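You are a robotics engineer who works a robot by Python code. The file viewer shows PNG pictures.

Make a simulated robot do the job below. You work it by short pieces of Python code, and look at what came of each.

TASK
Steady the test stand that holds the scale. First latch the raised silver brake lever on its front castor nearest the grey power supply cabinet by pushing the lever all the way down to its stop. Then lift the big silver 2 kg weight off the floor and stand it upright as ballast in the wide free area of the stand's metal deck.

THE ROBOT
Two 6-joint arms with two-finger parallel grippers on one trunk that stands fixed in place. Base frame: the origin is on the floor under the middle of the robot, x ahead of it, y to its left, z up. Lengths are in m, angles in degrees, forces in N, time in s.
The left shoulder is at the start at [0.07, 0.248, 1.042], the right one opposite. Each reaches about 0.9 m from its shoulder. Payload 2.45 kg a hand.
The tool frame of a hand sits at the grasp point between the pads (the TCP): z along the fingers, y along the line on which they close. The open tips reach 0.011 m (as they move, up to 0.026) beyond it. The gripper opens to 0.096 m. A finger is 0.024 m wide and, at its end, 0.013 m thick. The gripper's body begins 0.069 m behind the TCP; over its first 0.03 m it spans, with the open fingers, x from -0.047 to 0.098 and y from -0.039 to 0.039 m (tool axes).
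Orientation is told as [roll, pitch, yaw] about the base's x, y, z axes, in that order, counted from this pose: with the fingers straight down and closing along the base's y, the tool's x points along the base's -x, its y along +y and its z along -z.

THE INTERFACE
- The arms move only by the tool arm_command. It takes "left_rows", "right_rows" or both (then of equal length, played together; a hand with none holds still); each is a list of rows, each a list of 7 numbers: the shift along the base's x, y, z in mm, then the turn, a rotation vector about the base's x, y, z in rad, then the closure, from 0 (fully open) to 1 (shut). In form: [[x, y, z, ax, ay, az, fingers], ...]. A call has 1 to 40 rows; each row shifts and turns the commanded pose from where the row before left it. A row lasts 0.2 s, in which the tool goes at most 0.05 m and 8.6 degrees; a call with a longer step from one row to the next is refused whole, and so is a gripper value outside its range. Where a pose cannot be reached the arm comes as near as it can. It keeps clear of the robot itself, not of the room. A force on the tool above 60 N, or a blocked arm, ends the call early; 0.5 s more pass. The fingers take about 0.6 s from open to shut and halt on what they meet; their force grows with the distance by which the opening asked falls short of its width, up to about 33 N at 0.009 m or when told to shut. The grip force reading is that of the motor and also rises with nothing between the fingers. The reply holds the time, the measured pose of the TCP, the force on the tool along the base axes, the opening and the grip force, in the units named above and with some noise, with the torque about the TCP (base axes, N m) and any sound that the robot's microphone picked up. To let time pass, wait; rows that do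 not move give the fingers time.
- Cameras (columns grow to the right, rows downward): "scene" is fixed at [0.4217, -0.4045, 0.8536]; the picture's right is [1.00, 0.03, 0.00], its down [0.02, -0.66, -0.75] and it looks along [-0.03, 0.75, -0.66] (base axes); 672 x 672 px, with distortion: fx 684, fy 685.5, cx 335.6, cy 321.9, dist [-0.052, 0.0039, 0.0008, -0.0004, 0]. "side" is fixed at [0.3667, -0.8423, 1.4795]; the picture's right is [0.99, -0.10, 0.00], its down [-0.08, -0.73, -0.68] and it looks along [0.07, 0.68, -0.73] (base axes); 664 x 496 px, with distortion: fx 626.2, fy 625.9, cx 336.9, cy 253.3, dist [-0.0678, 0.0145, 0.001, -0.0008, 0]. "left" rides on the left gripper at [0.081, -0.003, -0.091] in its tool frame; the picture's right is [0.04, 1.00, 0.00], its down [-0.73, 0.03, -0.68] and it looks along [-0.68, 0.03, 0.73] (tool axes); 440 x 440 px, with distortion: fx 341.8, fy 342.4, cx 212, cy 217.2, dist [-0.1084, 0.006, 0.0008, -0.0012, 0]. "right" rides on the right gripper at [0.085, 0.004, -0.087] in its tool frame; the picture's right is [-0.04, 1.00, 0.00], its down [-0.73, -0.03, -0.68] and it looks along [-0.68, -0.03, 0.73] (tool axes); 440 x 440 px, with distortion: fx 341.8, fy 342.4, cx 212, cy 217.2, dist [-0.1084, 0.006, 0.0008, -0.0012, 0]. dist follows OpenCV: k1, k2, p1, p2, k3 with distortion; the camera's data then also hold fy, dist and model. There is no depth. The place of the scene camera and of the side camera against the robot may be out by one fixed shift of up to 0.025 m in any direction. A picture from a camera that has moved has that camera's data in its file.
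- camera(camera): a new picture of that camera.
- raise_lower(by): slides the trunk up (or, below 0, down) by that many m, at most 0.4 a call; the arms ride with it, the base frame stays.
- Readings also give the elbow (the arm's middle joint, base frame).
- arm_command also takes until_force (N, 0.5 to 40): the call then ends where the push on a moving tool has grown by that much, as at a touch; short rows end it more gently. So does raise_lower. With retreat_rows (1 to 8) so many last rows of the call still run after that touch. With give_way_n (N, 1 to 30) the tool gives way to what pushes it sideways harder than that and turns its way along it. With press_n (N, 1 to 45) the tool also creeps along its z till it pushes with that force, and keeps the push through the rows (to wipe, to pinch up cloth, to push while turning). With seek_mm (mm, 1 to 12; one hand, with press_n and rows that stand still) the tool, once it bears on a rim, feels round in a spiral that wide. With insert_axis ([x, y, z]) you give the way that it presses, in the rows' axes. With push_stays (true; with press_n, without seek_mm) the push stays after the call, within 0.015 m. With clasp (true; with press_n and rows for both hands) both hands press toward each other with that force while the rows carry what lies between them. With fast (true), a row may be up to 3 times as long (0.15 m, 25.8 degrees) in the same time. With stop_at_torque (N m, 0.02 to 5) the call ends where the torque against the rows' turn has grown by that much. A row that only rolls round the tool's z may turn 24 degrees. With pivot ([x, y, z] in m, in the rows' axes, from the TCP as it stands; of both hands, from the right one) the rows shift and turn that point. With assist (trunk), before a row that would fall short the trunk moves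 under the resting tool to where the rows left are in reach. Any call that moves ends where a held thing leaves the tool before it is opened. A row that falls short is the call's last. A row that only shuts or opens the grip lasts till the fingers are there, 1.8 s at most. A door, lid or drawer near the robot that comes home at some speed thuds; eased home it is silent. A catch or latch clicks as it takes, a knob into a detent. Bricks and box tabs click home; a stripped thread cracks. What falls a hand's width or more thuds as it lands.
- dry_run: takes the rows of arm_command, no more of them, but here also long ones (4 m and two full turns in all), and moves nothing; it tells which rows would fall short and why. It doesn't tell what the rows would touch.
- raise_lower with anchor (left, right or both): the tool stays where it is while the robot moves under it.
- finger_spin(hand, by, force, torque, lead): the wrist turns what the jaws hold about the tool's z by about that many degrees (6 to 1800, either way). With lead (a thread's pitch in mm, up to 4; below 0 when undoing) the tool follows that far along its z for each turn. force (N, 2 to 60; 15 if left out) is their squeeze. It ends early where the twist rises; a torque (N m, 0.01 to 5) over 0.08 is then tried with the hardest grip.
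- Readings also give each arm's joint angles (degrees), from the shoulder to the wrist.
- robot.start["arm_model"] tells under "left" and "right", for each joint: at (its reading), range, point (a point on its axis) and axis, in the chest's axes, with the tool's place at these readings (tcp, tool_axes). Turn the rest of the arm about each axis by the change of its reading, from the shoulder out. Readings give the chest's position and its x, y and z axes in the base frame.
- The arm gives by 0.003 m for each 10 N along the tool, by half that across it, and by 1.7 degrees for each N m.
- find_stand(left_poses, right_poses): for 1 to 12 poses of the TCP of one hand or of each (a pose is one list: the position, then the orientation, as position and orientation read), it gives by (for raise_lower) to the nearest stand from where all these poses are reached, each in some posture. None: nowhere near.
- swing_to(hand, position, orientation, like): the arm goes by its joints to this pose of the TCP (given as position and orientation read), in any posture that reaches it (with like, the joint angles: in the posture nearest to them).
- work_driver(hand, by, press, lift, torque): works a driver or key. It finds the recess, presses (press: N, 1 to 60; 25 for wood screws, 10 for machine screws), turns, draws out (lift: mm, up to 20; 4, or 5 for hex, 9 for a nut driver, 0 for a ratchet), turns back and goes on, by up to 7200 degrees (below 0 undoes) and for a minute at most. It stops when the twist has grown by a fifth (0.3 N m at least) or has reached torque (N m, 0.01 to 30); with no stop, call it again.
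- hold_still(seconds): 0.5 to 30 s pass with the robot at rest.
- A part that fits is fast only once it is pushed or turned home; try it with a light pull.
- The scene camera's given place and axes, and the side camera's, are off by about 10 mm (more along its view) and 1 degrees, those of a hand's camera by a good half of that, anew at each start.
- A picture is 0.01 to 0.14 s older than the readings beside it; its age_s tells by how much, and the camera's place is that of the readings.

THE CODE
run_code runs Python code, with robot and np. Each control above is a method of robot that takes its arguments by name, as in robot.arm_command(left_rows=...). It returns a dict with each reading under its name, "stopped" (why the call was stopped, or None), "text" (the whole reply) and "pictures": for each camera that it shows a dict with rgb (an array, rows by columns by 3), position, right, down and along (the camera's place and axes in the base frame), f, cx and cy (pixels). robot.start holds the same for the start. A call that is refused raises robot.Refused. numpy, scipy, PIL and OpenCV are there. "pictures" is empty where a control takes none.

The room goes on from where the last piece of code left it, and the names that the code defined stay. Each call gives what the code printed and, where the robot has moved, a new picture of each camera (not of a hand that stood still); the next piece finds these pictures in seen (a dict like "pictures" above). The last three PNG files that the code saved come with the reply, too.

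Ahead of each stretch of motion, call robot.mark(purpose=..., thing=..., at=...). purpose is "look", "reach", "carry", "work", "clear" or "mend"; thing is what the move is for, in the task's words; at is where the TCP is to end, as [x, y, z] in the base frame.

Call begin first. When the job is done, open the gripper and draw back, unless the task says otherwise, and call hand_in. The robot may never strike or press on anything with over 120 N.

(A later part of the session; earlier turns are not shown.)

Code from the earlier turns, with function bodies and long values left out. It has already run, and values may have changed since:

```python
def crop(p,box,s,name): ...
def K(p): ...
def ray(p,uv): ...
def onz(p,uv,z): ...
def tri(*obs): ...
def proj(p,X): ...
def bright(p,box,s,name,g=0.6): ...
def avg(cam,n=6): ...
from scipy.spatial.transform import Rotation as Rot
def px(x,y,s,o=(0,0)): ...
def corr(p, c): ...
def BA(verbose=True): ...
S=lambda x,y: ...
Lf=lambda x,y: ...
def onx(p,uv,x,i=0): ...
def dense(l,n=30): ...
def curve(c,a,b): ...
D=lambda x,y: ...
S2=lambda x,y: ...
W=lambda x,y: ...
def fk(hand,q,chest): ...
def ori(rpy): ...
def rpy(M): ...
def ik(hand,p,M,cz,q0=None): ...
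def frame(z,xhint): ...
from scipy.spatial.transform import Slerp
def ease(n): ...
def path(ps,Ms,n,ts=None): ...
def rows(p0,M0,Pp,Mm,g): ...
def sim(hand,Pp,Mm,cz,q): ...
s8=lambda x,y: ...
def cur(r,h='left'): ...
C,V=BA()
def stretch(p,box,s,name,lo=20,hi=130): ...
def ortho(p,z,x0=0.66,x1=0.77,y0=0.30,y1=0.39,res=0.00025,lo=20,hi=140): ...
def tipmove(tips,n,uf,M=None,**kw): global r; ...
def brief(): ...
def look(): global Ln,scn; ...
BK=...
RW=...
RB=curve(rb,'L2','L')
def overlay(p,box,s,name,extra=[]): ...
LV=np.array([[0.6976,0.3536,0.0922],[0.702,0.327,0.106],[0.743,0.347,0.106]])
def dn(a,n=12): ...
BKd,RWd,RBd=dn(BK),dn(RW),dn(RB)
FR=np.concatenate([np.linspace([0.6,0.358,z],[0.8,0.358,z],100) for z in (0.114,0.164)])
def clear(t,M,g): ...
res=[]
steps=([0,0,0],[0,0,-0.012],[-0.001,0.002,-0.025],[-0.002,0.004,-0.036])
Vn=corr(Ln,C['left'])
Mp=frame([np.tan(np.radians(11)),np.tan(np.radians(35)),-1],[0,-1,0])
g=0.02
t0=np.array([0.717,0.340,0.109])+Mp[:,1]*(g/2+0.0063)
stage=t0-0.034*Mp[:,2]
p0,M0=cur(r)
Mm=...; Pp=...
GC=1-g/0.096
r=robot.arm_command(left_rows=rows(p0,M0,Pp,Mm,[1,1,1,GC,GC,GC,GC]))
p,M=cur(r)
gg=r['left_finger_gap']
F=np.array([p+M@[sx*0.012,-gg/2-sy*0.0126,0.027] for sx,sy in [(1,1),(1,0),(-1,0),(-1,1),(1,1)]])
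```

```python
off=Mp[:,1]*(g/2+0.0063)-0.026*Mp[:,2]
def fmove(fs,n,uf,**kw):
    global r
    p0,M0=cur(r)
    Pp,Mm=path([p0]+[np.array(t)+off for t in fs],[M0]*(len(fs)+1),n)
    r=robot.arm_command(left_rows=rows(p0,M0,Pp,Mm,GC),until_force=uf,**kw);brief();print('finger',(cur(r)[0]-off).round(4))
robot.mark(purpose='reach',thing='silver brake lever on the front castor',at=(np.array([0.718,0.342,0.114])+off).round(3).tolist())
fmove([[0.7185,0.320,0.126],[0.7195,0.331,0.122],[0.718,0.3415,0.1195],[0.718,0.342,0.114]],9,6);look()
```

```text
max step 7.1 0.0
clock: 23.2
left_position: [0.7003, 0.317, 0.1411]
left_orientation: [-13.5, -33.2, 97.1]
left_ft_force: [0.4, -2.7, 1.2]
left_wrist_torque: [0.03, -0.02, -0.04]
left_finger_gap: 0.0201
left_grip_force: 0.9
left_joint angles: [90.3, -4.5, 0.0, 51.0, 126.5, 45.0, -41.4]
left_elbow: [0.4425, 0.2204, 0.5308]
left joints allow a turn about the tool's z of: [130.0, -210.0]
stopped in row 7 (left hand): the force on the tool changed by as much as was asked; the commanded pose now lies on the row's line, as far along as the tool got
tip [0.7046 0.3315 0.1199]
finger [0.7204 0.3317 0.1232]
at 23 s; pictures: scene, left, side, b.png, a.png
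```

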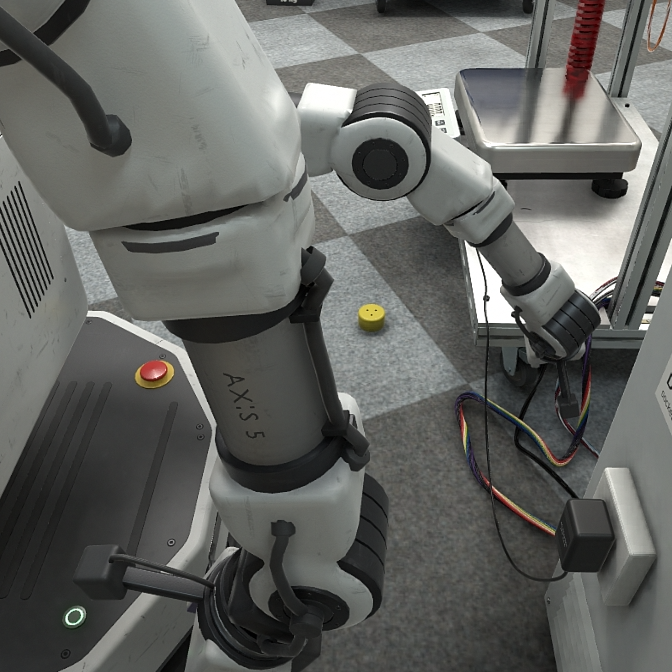

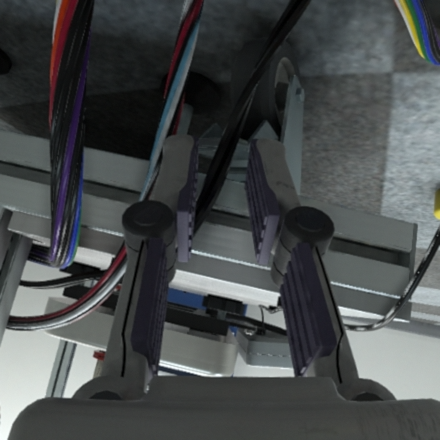

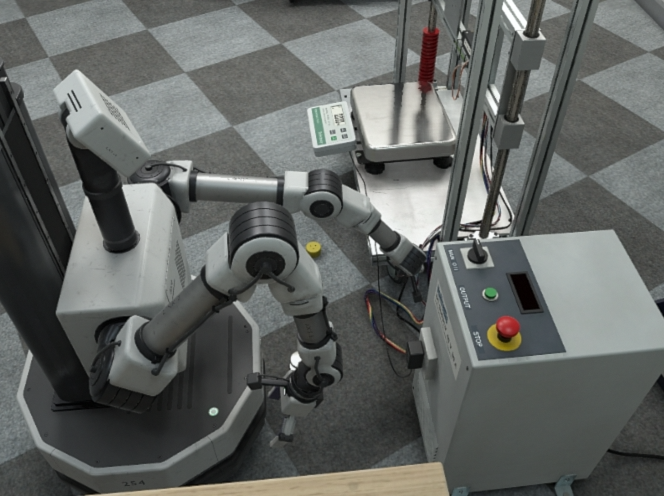

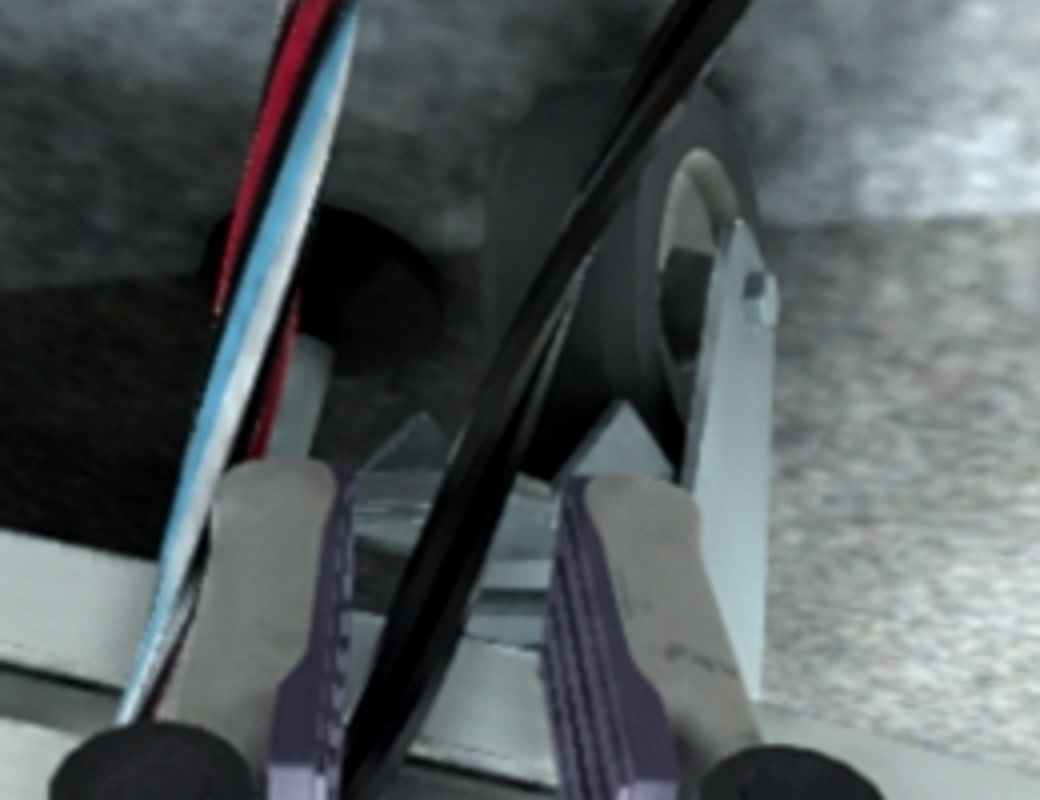

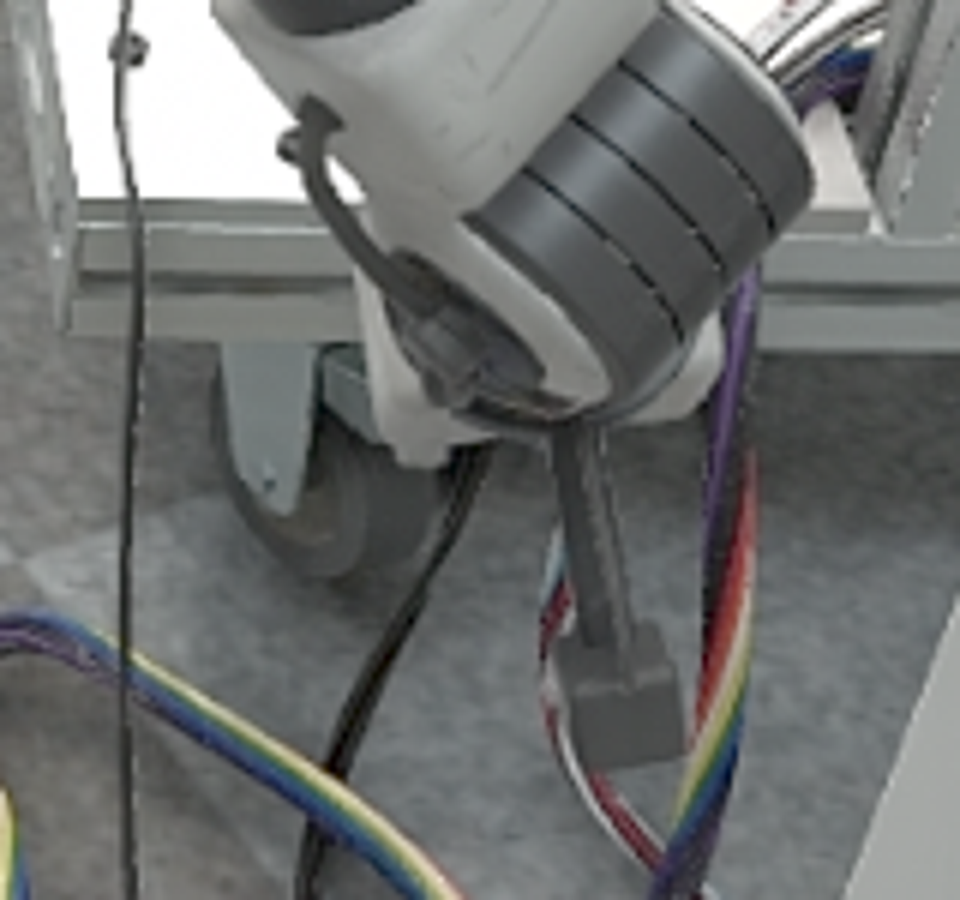

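```python
def ov():
    p,M=cur(r);gg=r['left_finger_gap']
    F=np.array([p+M@[sx*0.012,-gg/2-sy*0.0126,0.027] for sx,sy in [(1,1),(1,0),(-1,0),(-1,1),(1,1)]]);print(F[:4].round(4))
    overlay(corr(Ln,C['left']),(60,0,400,300),4,'b.png',[(F,(255,0,255)),(LV,(0,255,255))])
LV=np.array([[0.6976,0.3536,0.0922],[0.7025,0.3277,0.1075],[0.7366,0.346,0.109]])
ov()
```

```text
[[0.7282 0.3219 0.117 ]
 [0.7159 0.322  0.1145]
 [0.7134 0.3419 0.1277]
 [0.7257 0.3419 0.1301]]
at 23 s; pictures: b.png
```

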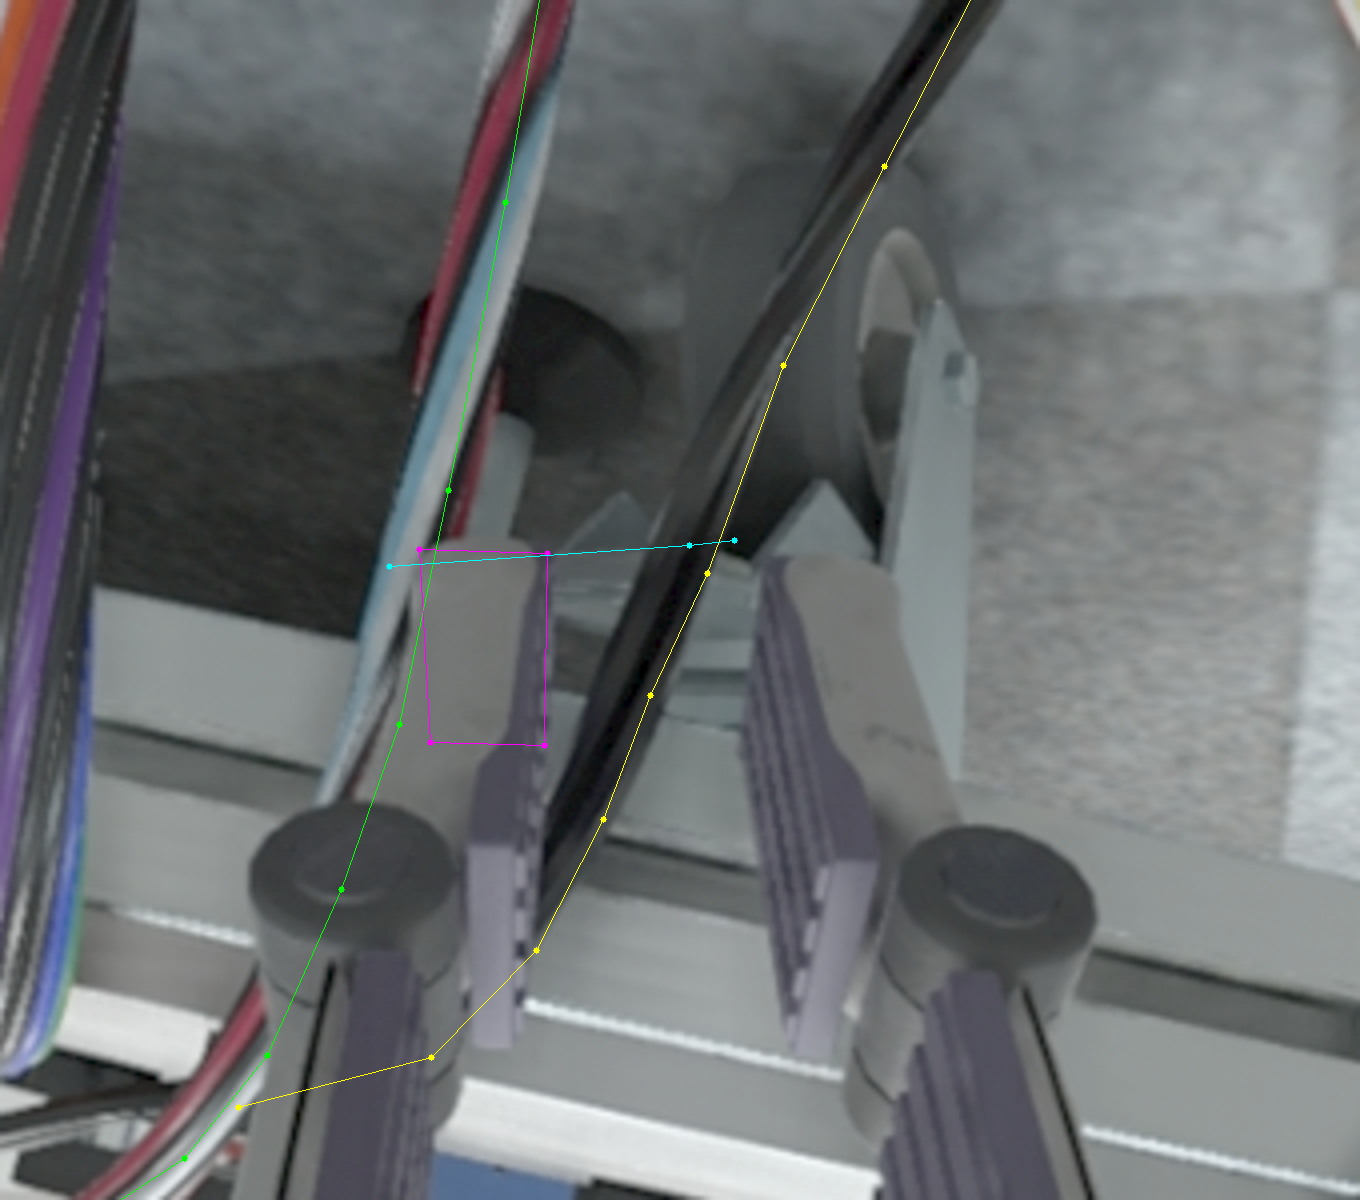

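```python
fmove([[0.7205,0.3400,0.1185],[0.7205,0.3410,0.111]],8,9);look();ov()
```

```text
max step 2.7 0.0
clock: 25.0
left_position: [0.6997, 0.325, 0.1321]
left_orientation: [-13.6, -33.3, 97.0]
left_ft_force: [1.0, -3.7, 6.5]
left_wrist_torque: [0.07, -0.09, -0.05]
left_finger_gap: 0.0206
left_grip_force: 1.3
left_joint angles: [88.8, -3.7, 0.0, 49.4, 125.8, 44.6, -41.5]
left_elbow: [0.4443, 0.2224, 0.5234]
left joints allow a turn about the tool's z of: [130.0, -210.0]
tip [0.7041 0.3395 0.111 ]
finger [0.7198 0.3397 0.1142]
[[0.7279 0.3299 0.1081]
 [0.7156 0.33   0.1056]
 [0.7131 0.3499 0.1188]
 [0.7255 0.3498 0.1213]]
at 25 s; pictures: scene, left, side, a.png, b.png
```

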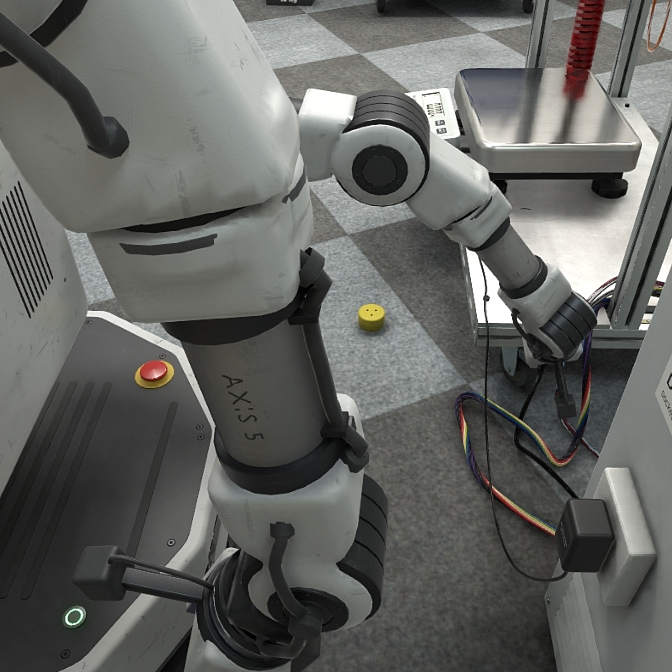

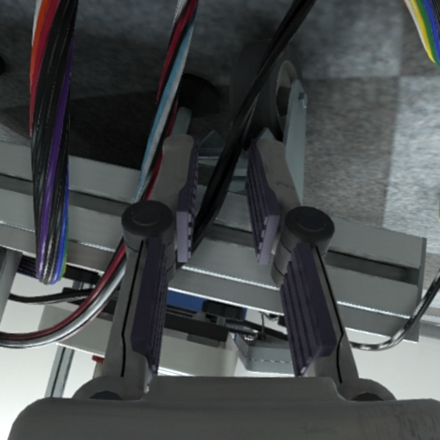

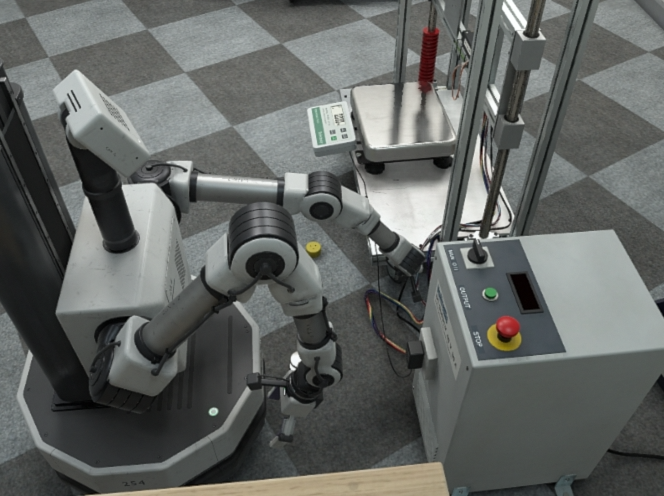

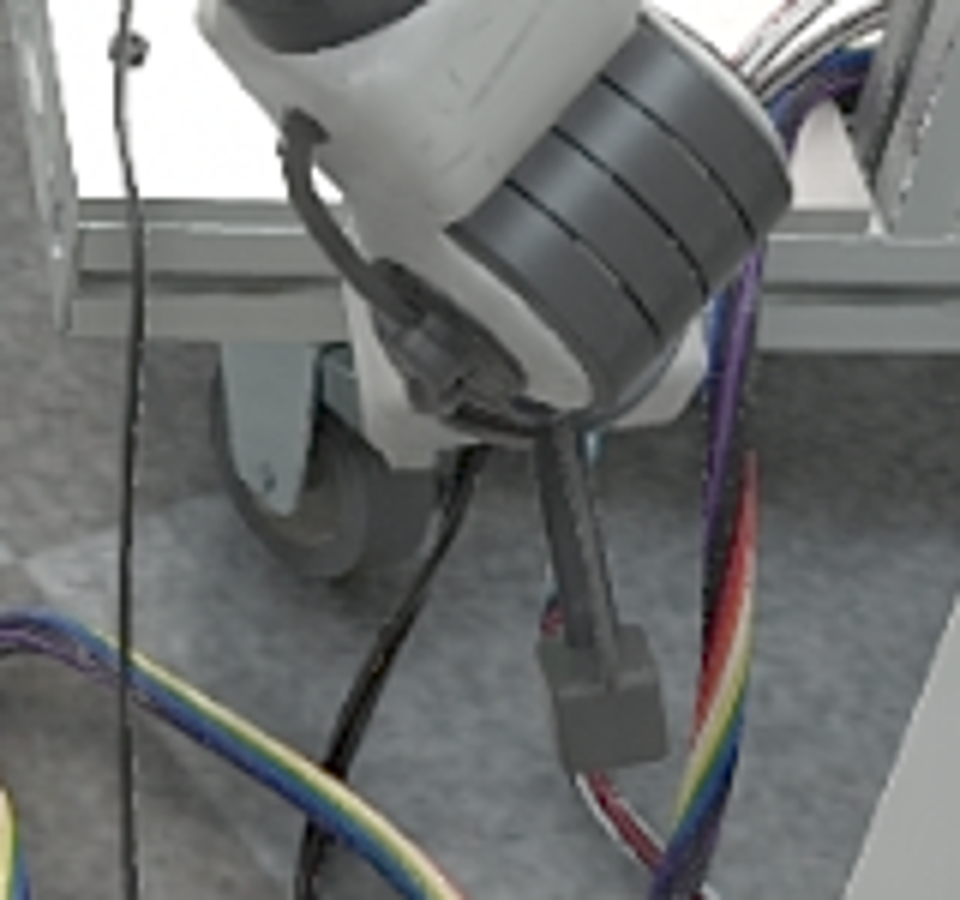

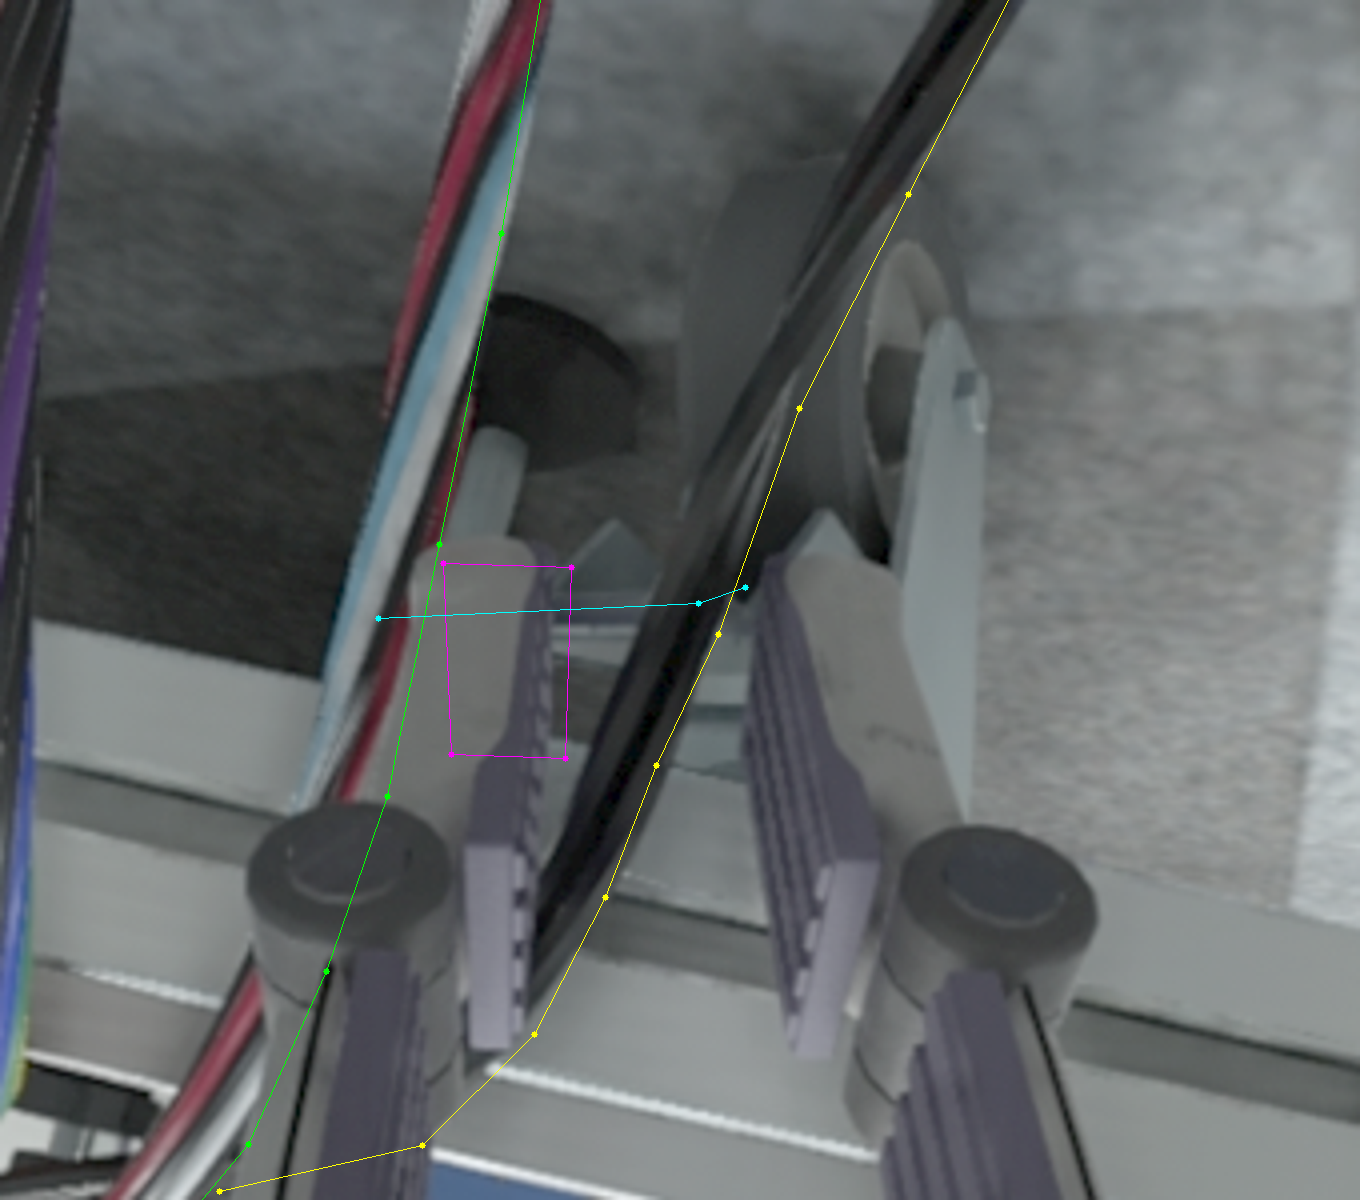

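```python
robot.mark(purpose='work',thing='silver brake lever on the front castor',at=(np.array([0.718,0.344,0.082])+off).round(3).tolist())
fmove([[0.7198,0.3400,0.102],[0.7190,0.342,0.090],[0.7170,0.3465,0.075]],12,26);look()
```

```text
max step 4.4 0.0
clock: 27.2
left_position: [0.7016, 0.326, 0.1172]
left_orientation: [-13.8, -33.2, 97.5]
left_ft_force: [-3.0, 1.3, 7.6]
left_wrist_torque: [0.07, -0.09, 0.03]
left_finger_gap: 0.0206
left_grip_force: 1.4
left_joint angles: [86.0, -3.4, 0.0, 46.0, 126.2, 44.9, -42.1]
left_elbow: [0.4419, 0.2267, 0.5057]
left joints allow a turn about the tool's z of: [130.0, -210.0]
heard: click
stopped in row 9 (left hand): the force on the tool changed by as much as was asked; the commanded pose now lies on the row's line, as far along as the tool got
tip [0.7059 0.3405 0.0961]
finger [0.7217 0.3407 0.0993]
at 27 s; pictures: scene, left, side, b.png, a.png
```

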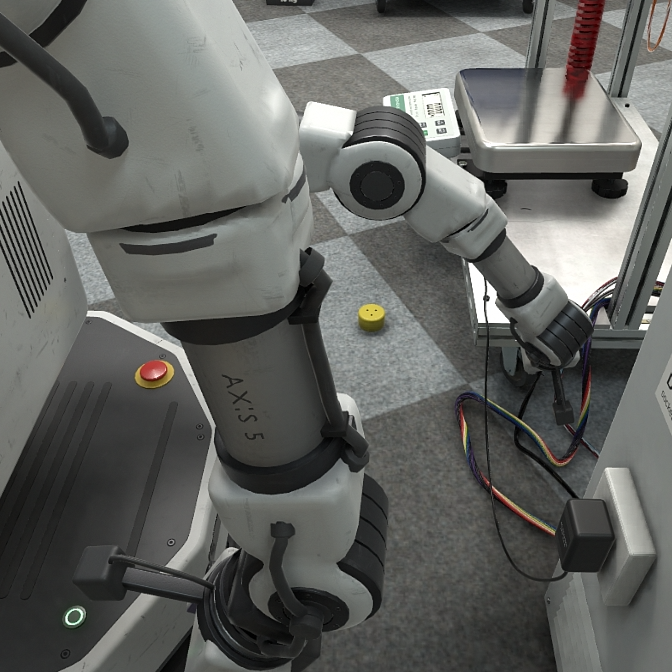

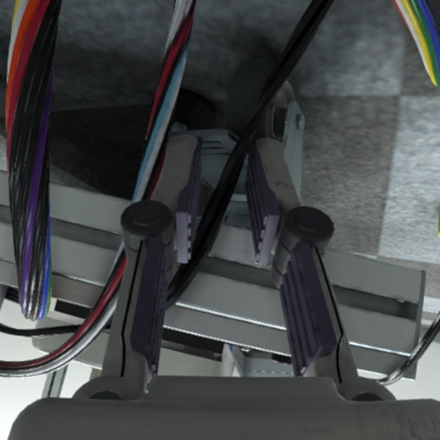

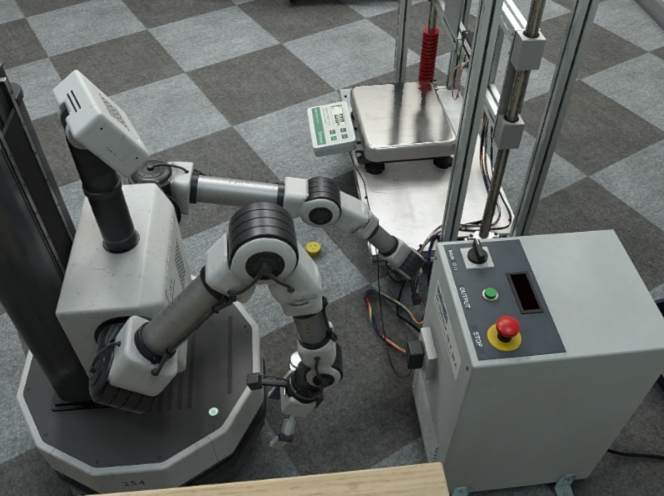

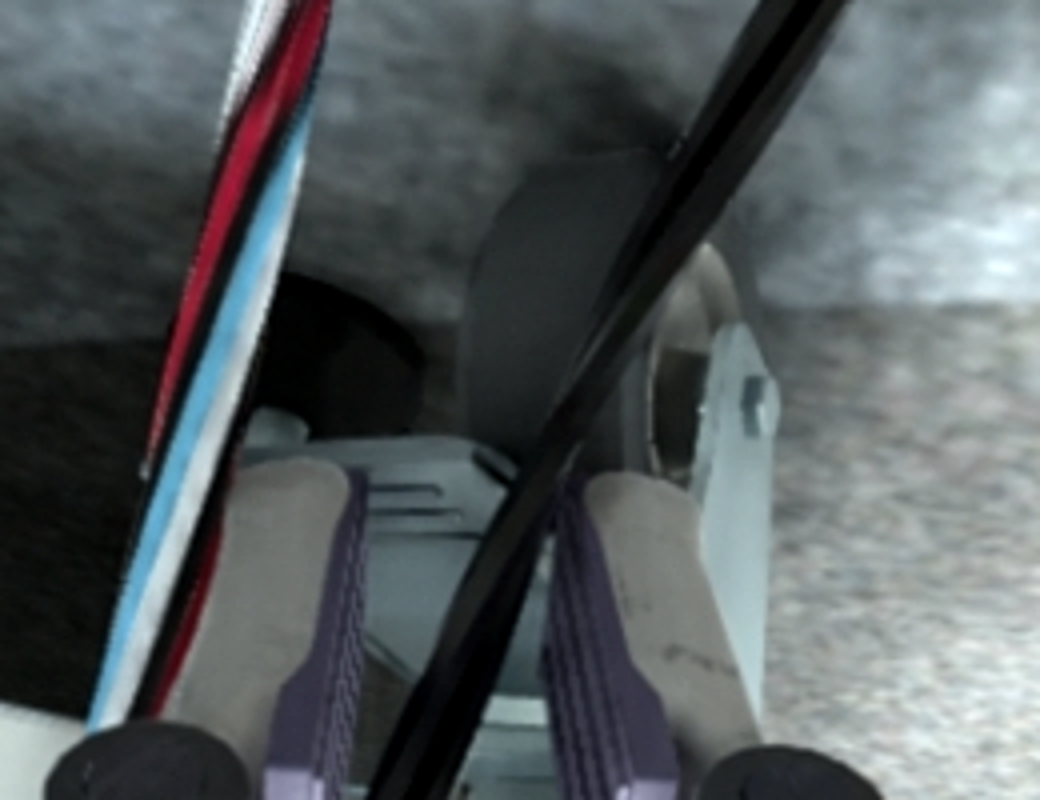

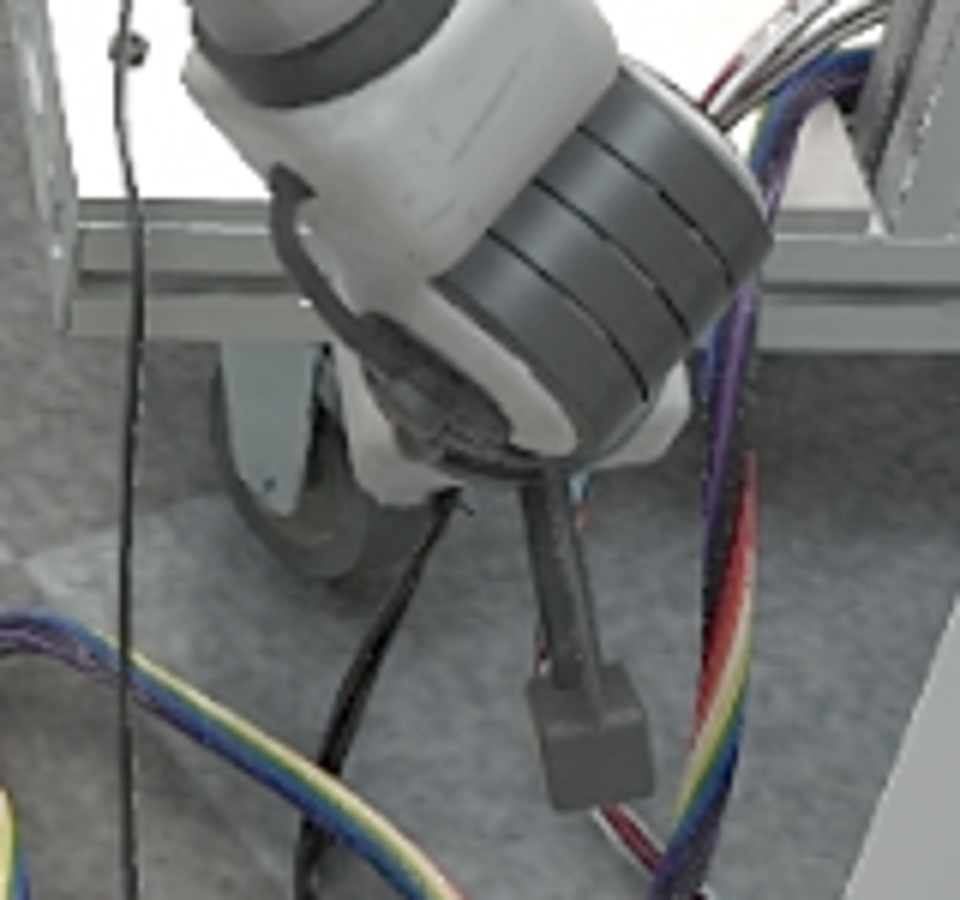

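```python
Vn=corr(Ln,C['left'])
for z in (0.08,0.085,0.09): print(onz(Vn,px(475,443,4,(110,20)),z).round(4))
ov()
```

```text
[0.7055 0.3388 0.08  ]
[0.7052 0.3293 0.085 ]
[0.7049 0.3199 0.09  ]
[[0.7299 0.3311 0.0933]
 [0.7175 0.3311 0.0907]
 [0.7149 0.351  0.1039]
 [0.7272 0.351  0.1064]]
at 27 s; pictures: b.png
```

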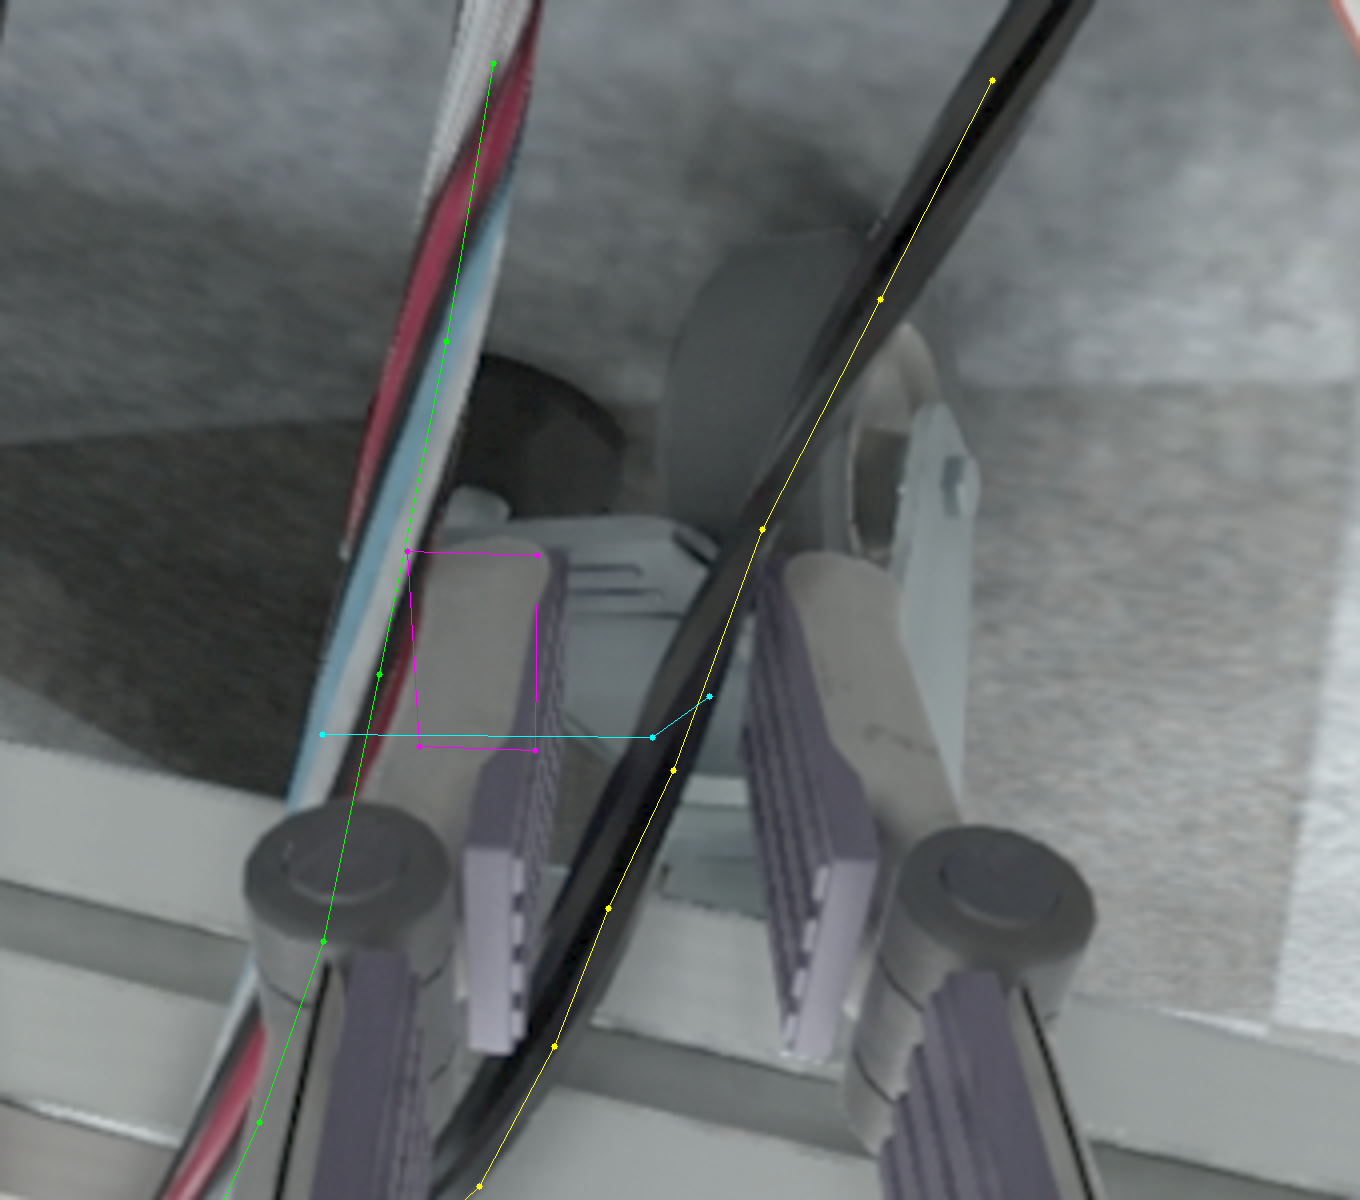

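```python
Lbefore=Ln
robot.mark(purpose='work',thing='silver brake lever on the front castor',at=(np.array([0.720,0.342,0.097])+off).round(3).tolist())
r=robot.arm_command(left_rows=[[-0.5,0.3,-2,0,0,0,GC]]*4+[[0,0,0,0,0,0,GC]]*2,until_force=34);brief();print('finger',(cur(r)[0]-off).round(4));look()
```

```text
clock: 28.6
left_position: [0.702, 0.3259, 0.1168]
left_orientation: [-14.2, -33.6, 97.9]
left_ft_force: [-1.9, 0.5, 23.8]
left_mean force: [-2.11, 0.5, 22.71]
left_wrist_torque: [0.12, -0.29, 0.04]
left_finger_gap: 0.0214
left_grip_force: 3.4
left_joint angles: [85.3, -3.5, 0.0, 45.0, 126.0, 45.4, -41.9]
left_elbow: [0.4398, 0.2248, 0.5022]
left joints allow a turn about the tool's z of: [130.0, -210.0]
tip [0.7064 0.3406 0.0958]
finger [0.7221 0.3406 0.0989]
at 29 s; pictures: scene, side, b.png, a.png
```

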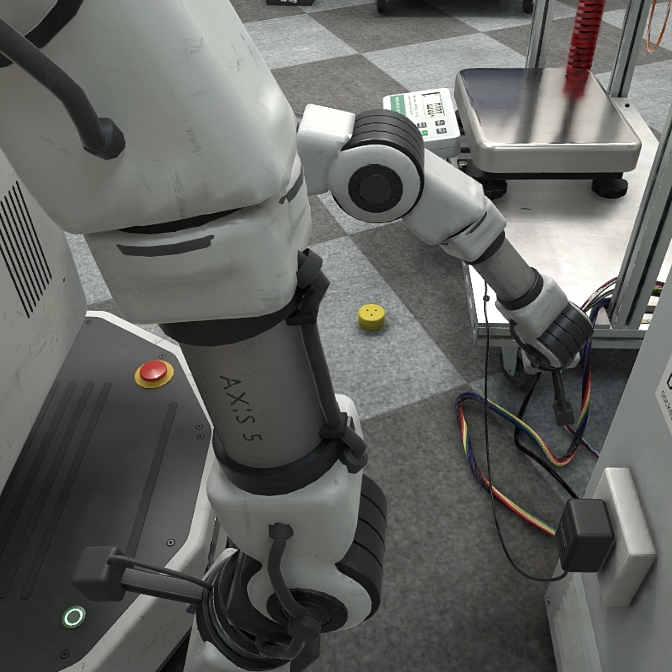

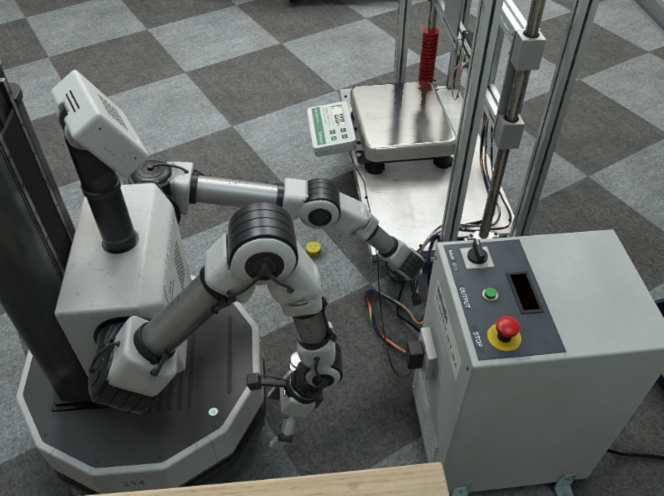

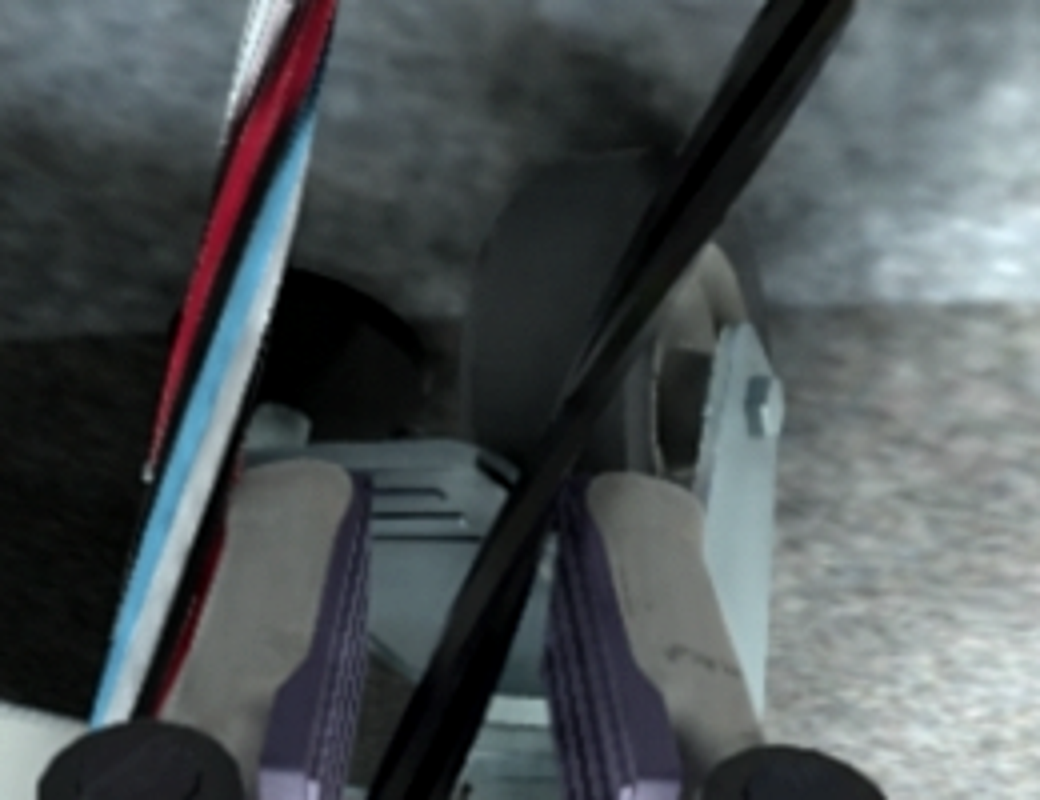

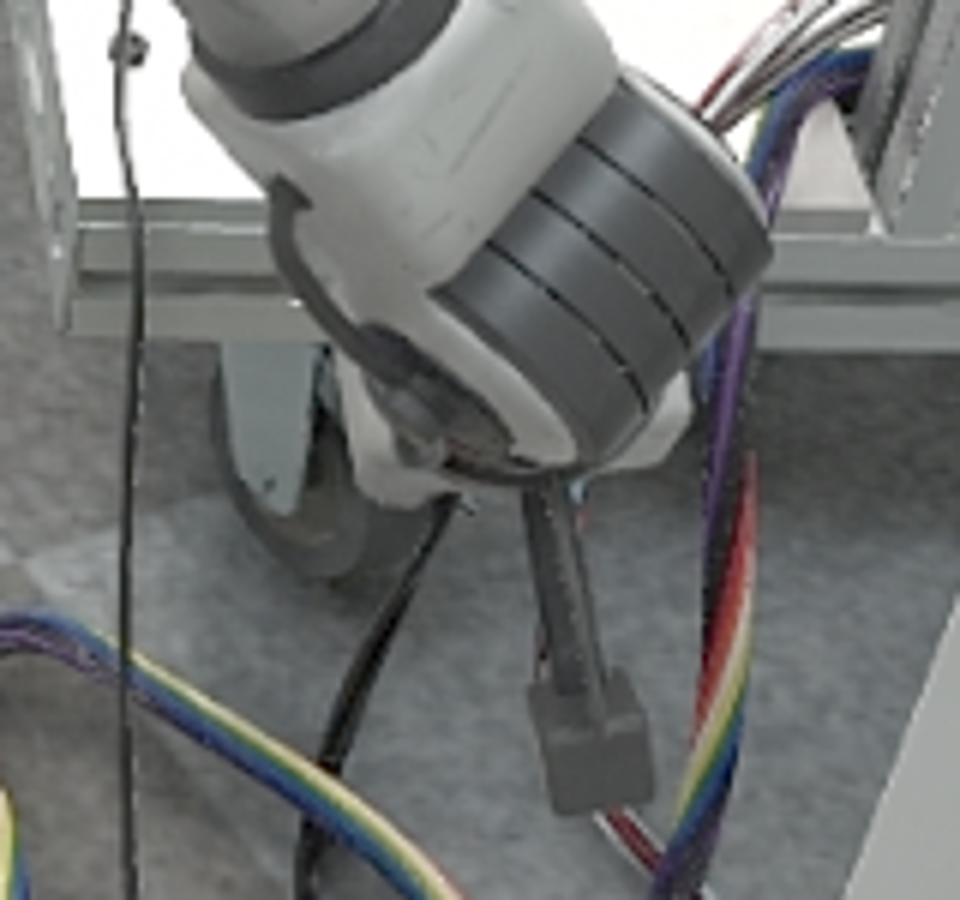

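```python
r=robot.arm_command(left_rows=[[-0.6,0.5,-3,0,0,0,GC]]*3+[[0,0,0,0,0,0,GC]]*2,until_force=24);brief();print('finger',(cur(r)[0]-off).round(4));look()
```

```text
clock: 29.9
left_position: [0.7009, 0.3273, 0.1153]
left_orientation: [-15.1, -33.8, 98.5]
left_ft_force: [-2.4, 1.0, 42.4]
left_mean force: [-3.75, 0.62, 42.72]
left_wrist_torque: [0.24, -0.53, 0.07]
left_finger_gap: 0.0222
left_grip_force: 6.8
left_joint angles: [84.8, -3.6, 0.0, 44.6, 125.1, 45.4, -40.8]
left_elbow: [0.4411, 0.2265, 0.4958]
left joints allow a turn about the tool's z of: [130.0, -210.0]
tip [0.7055 0.3421 0.0944]
finger [0.721  0.342  0.0974]
at 30 s; pictures: scene, side, b.png, a.png
```

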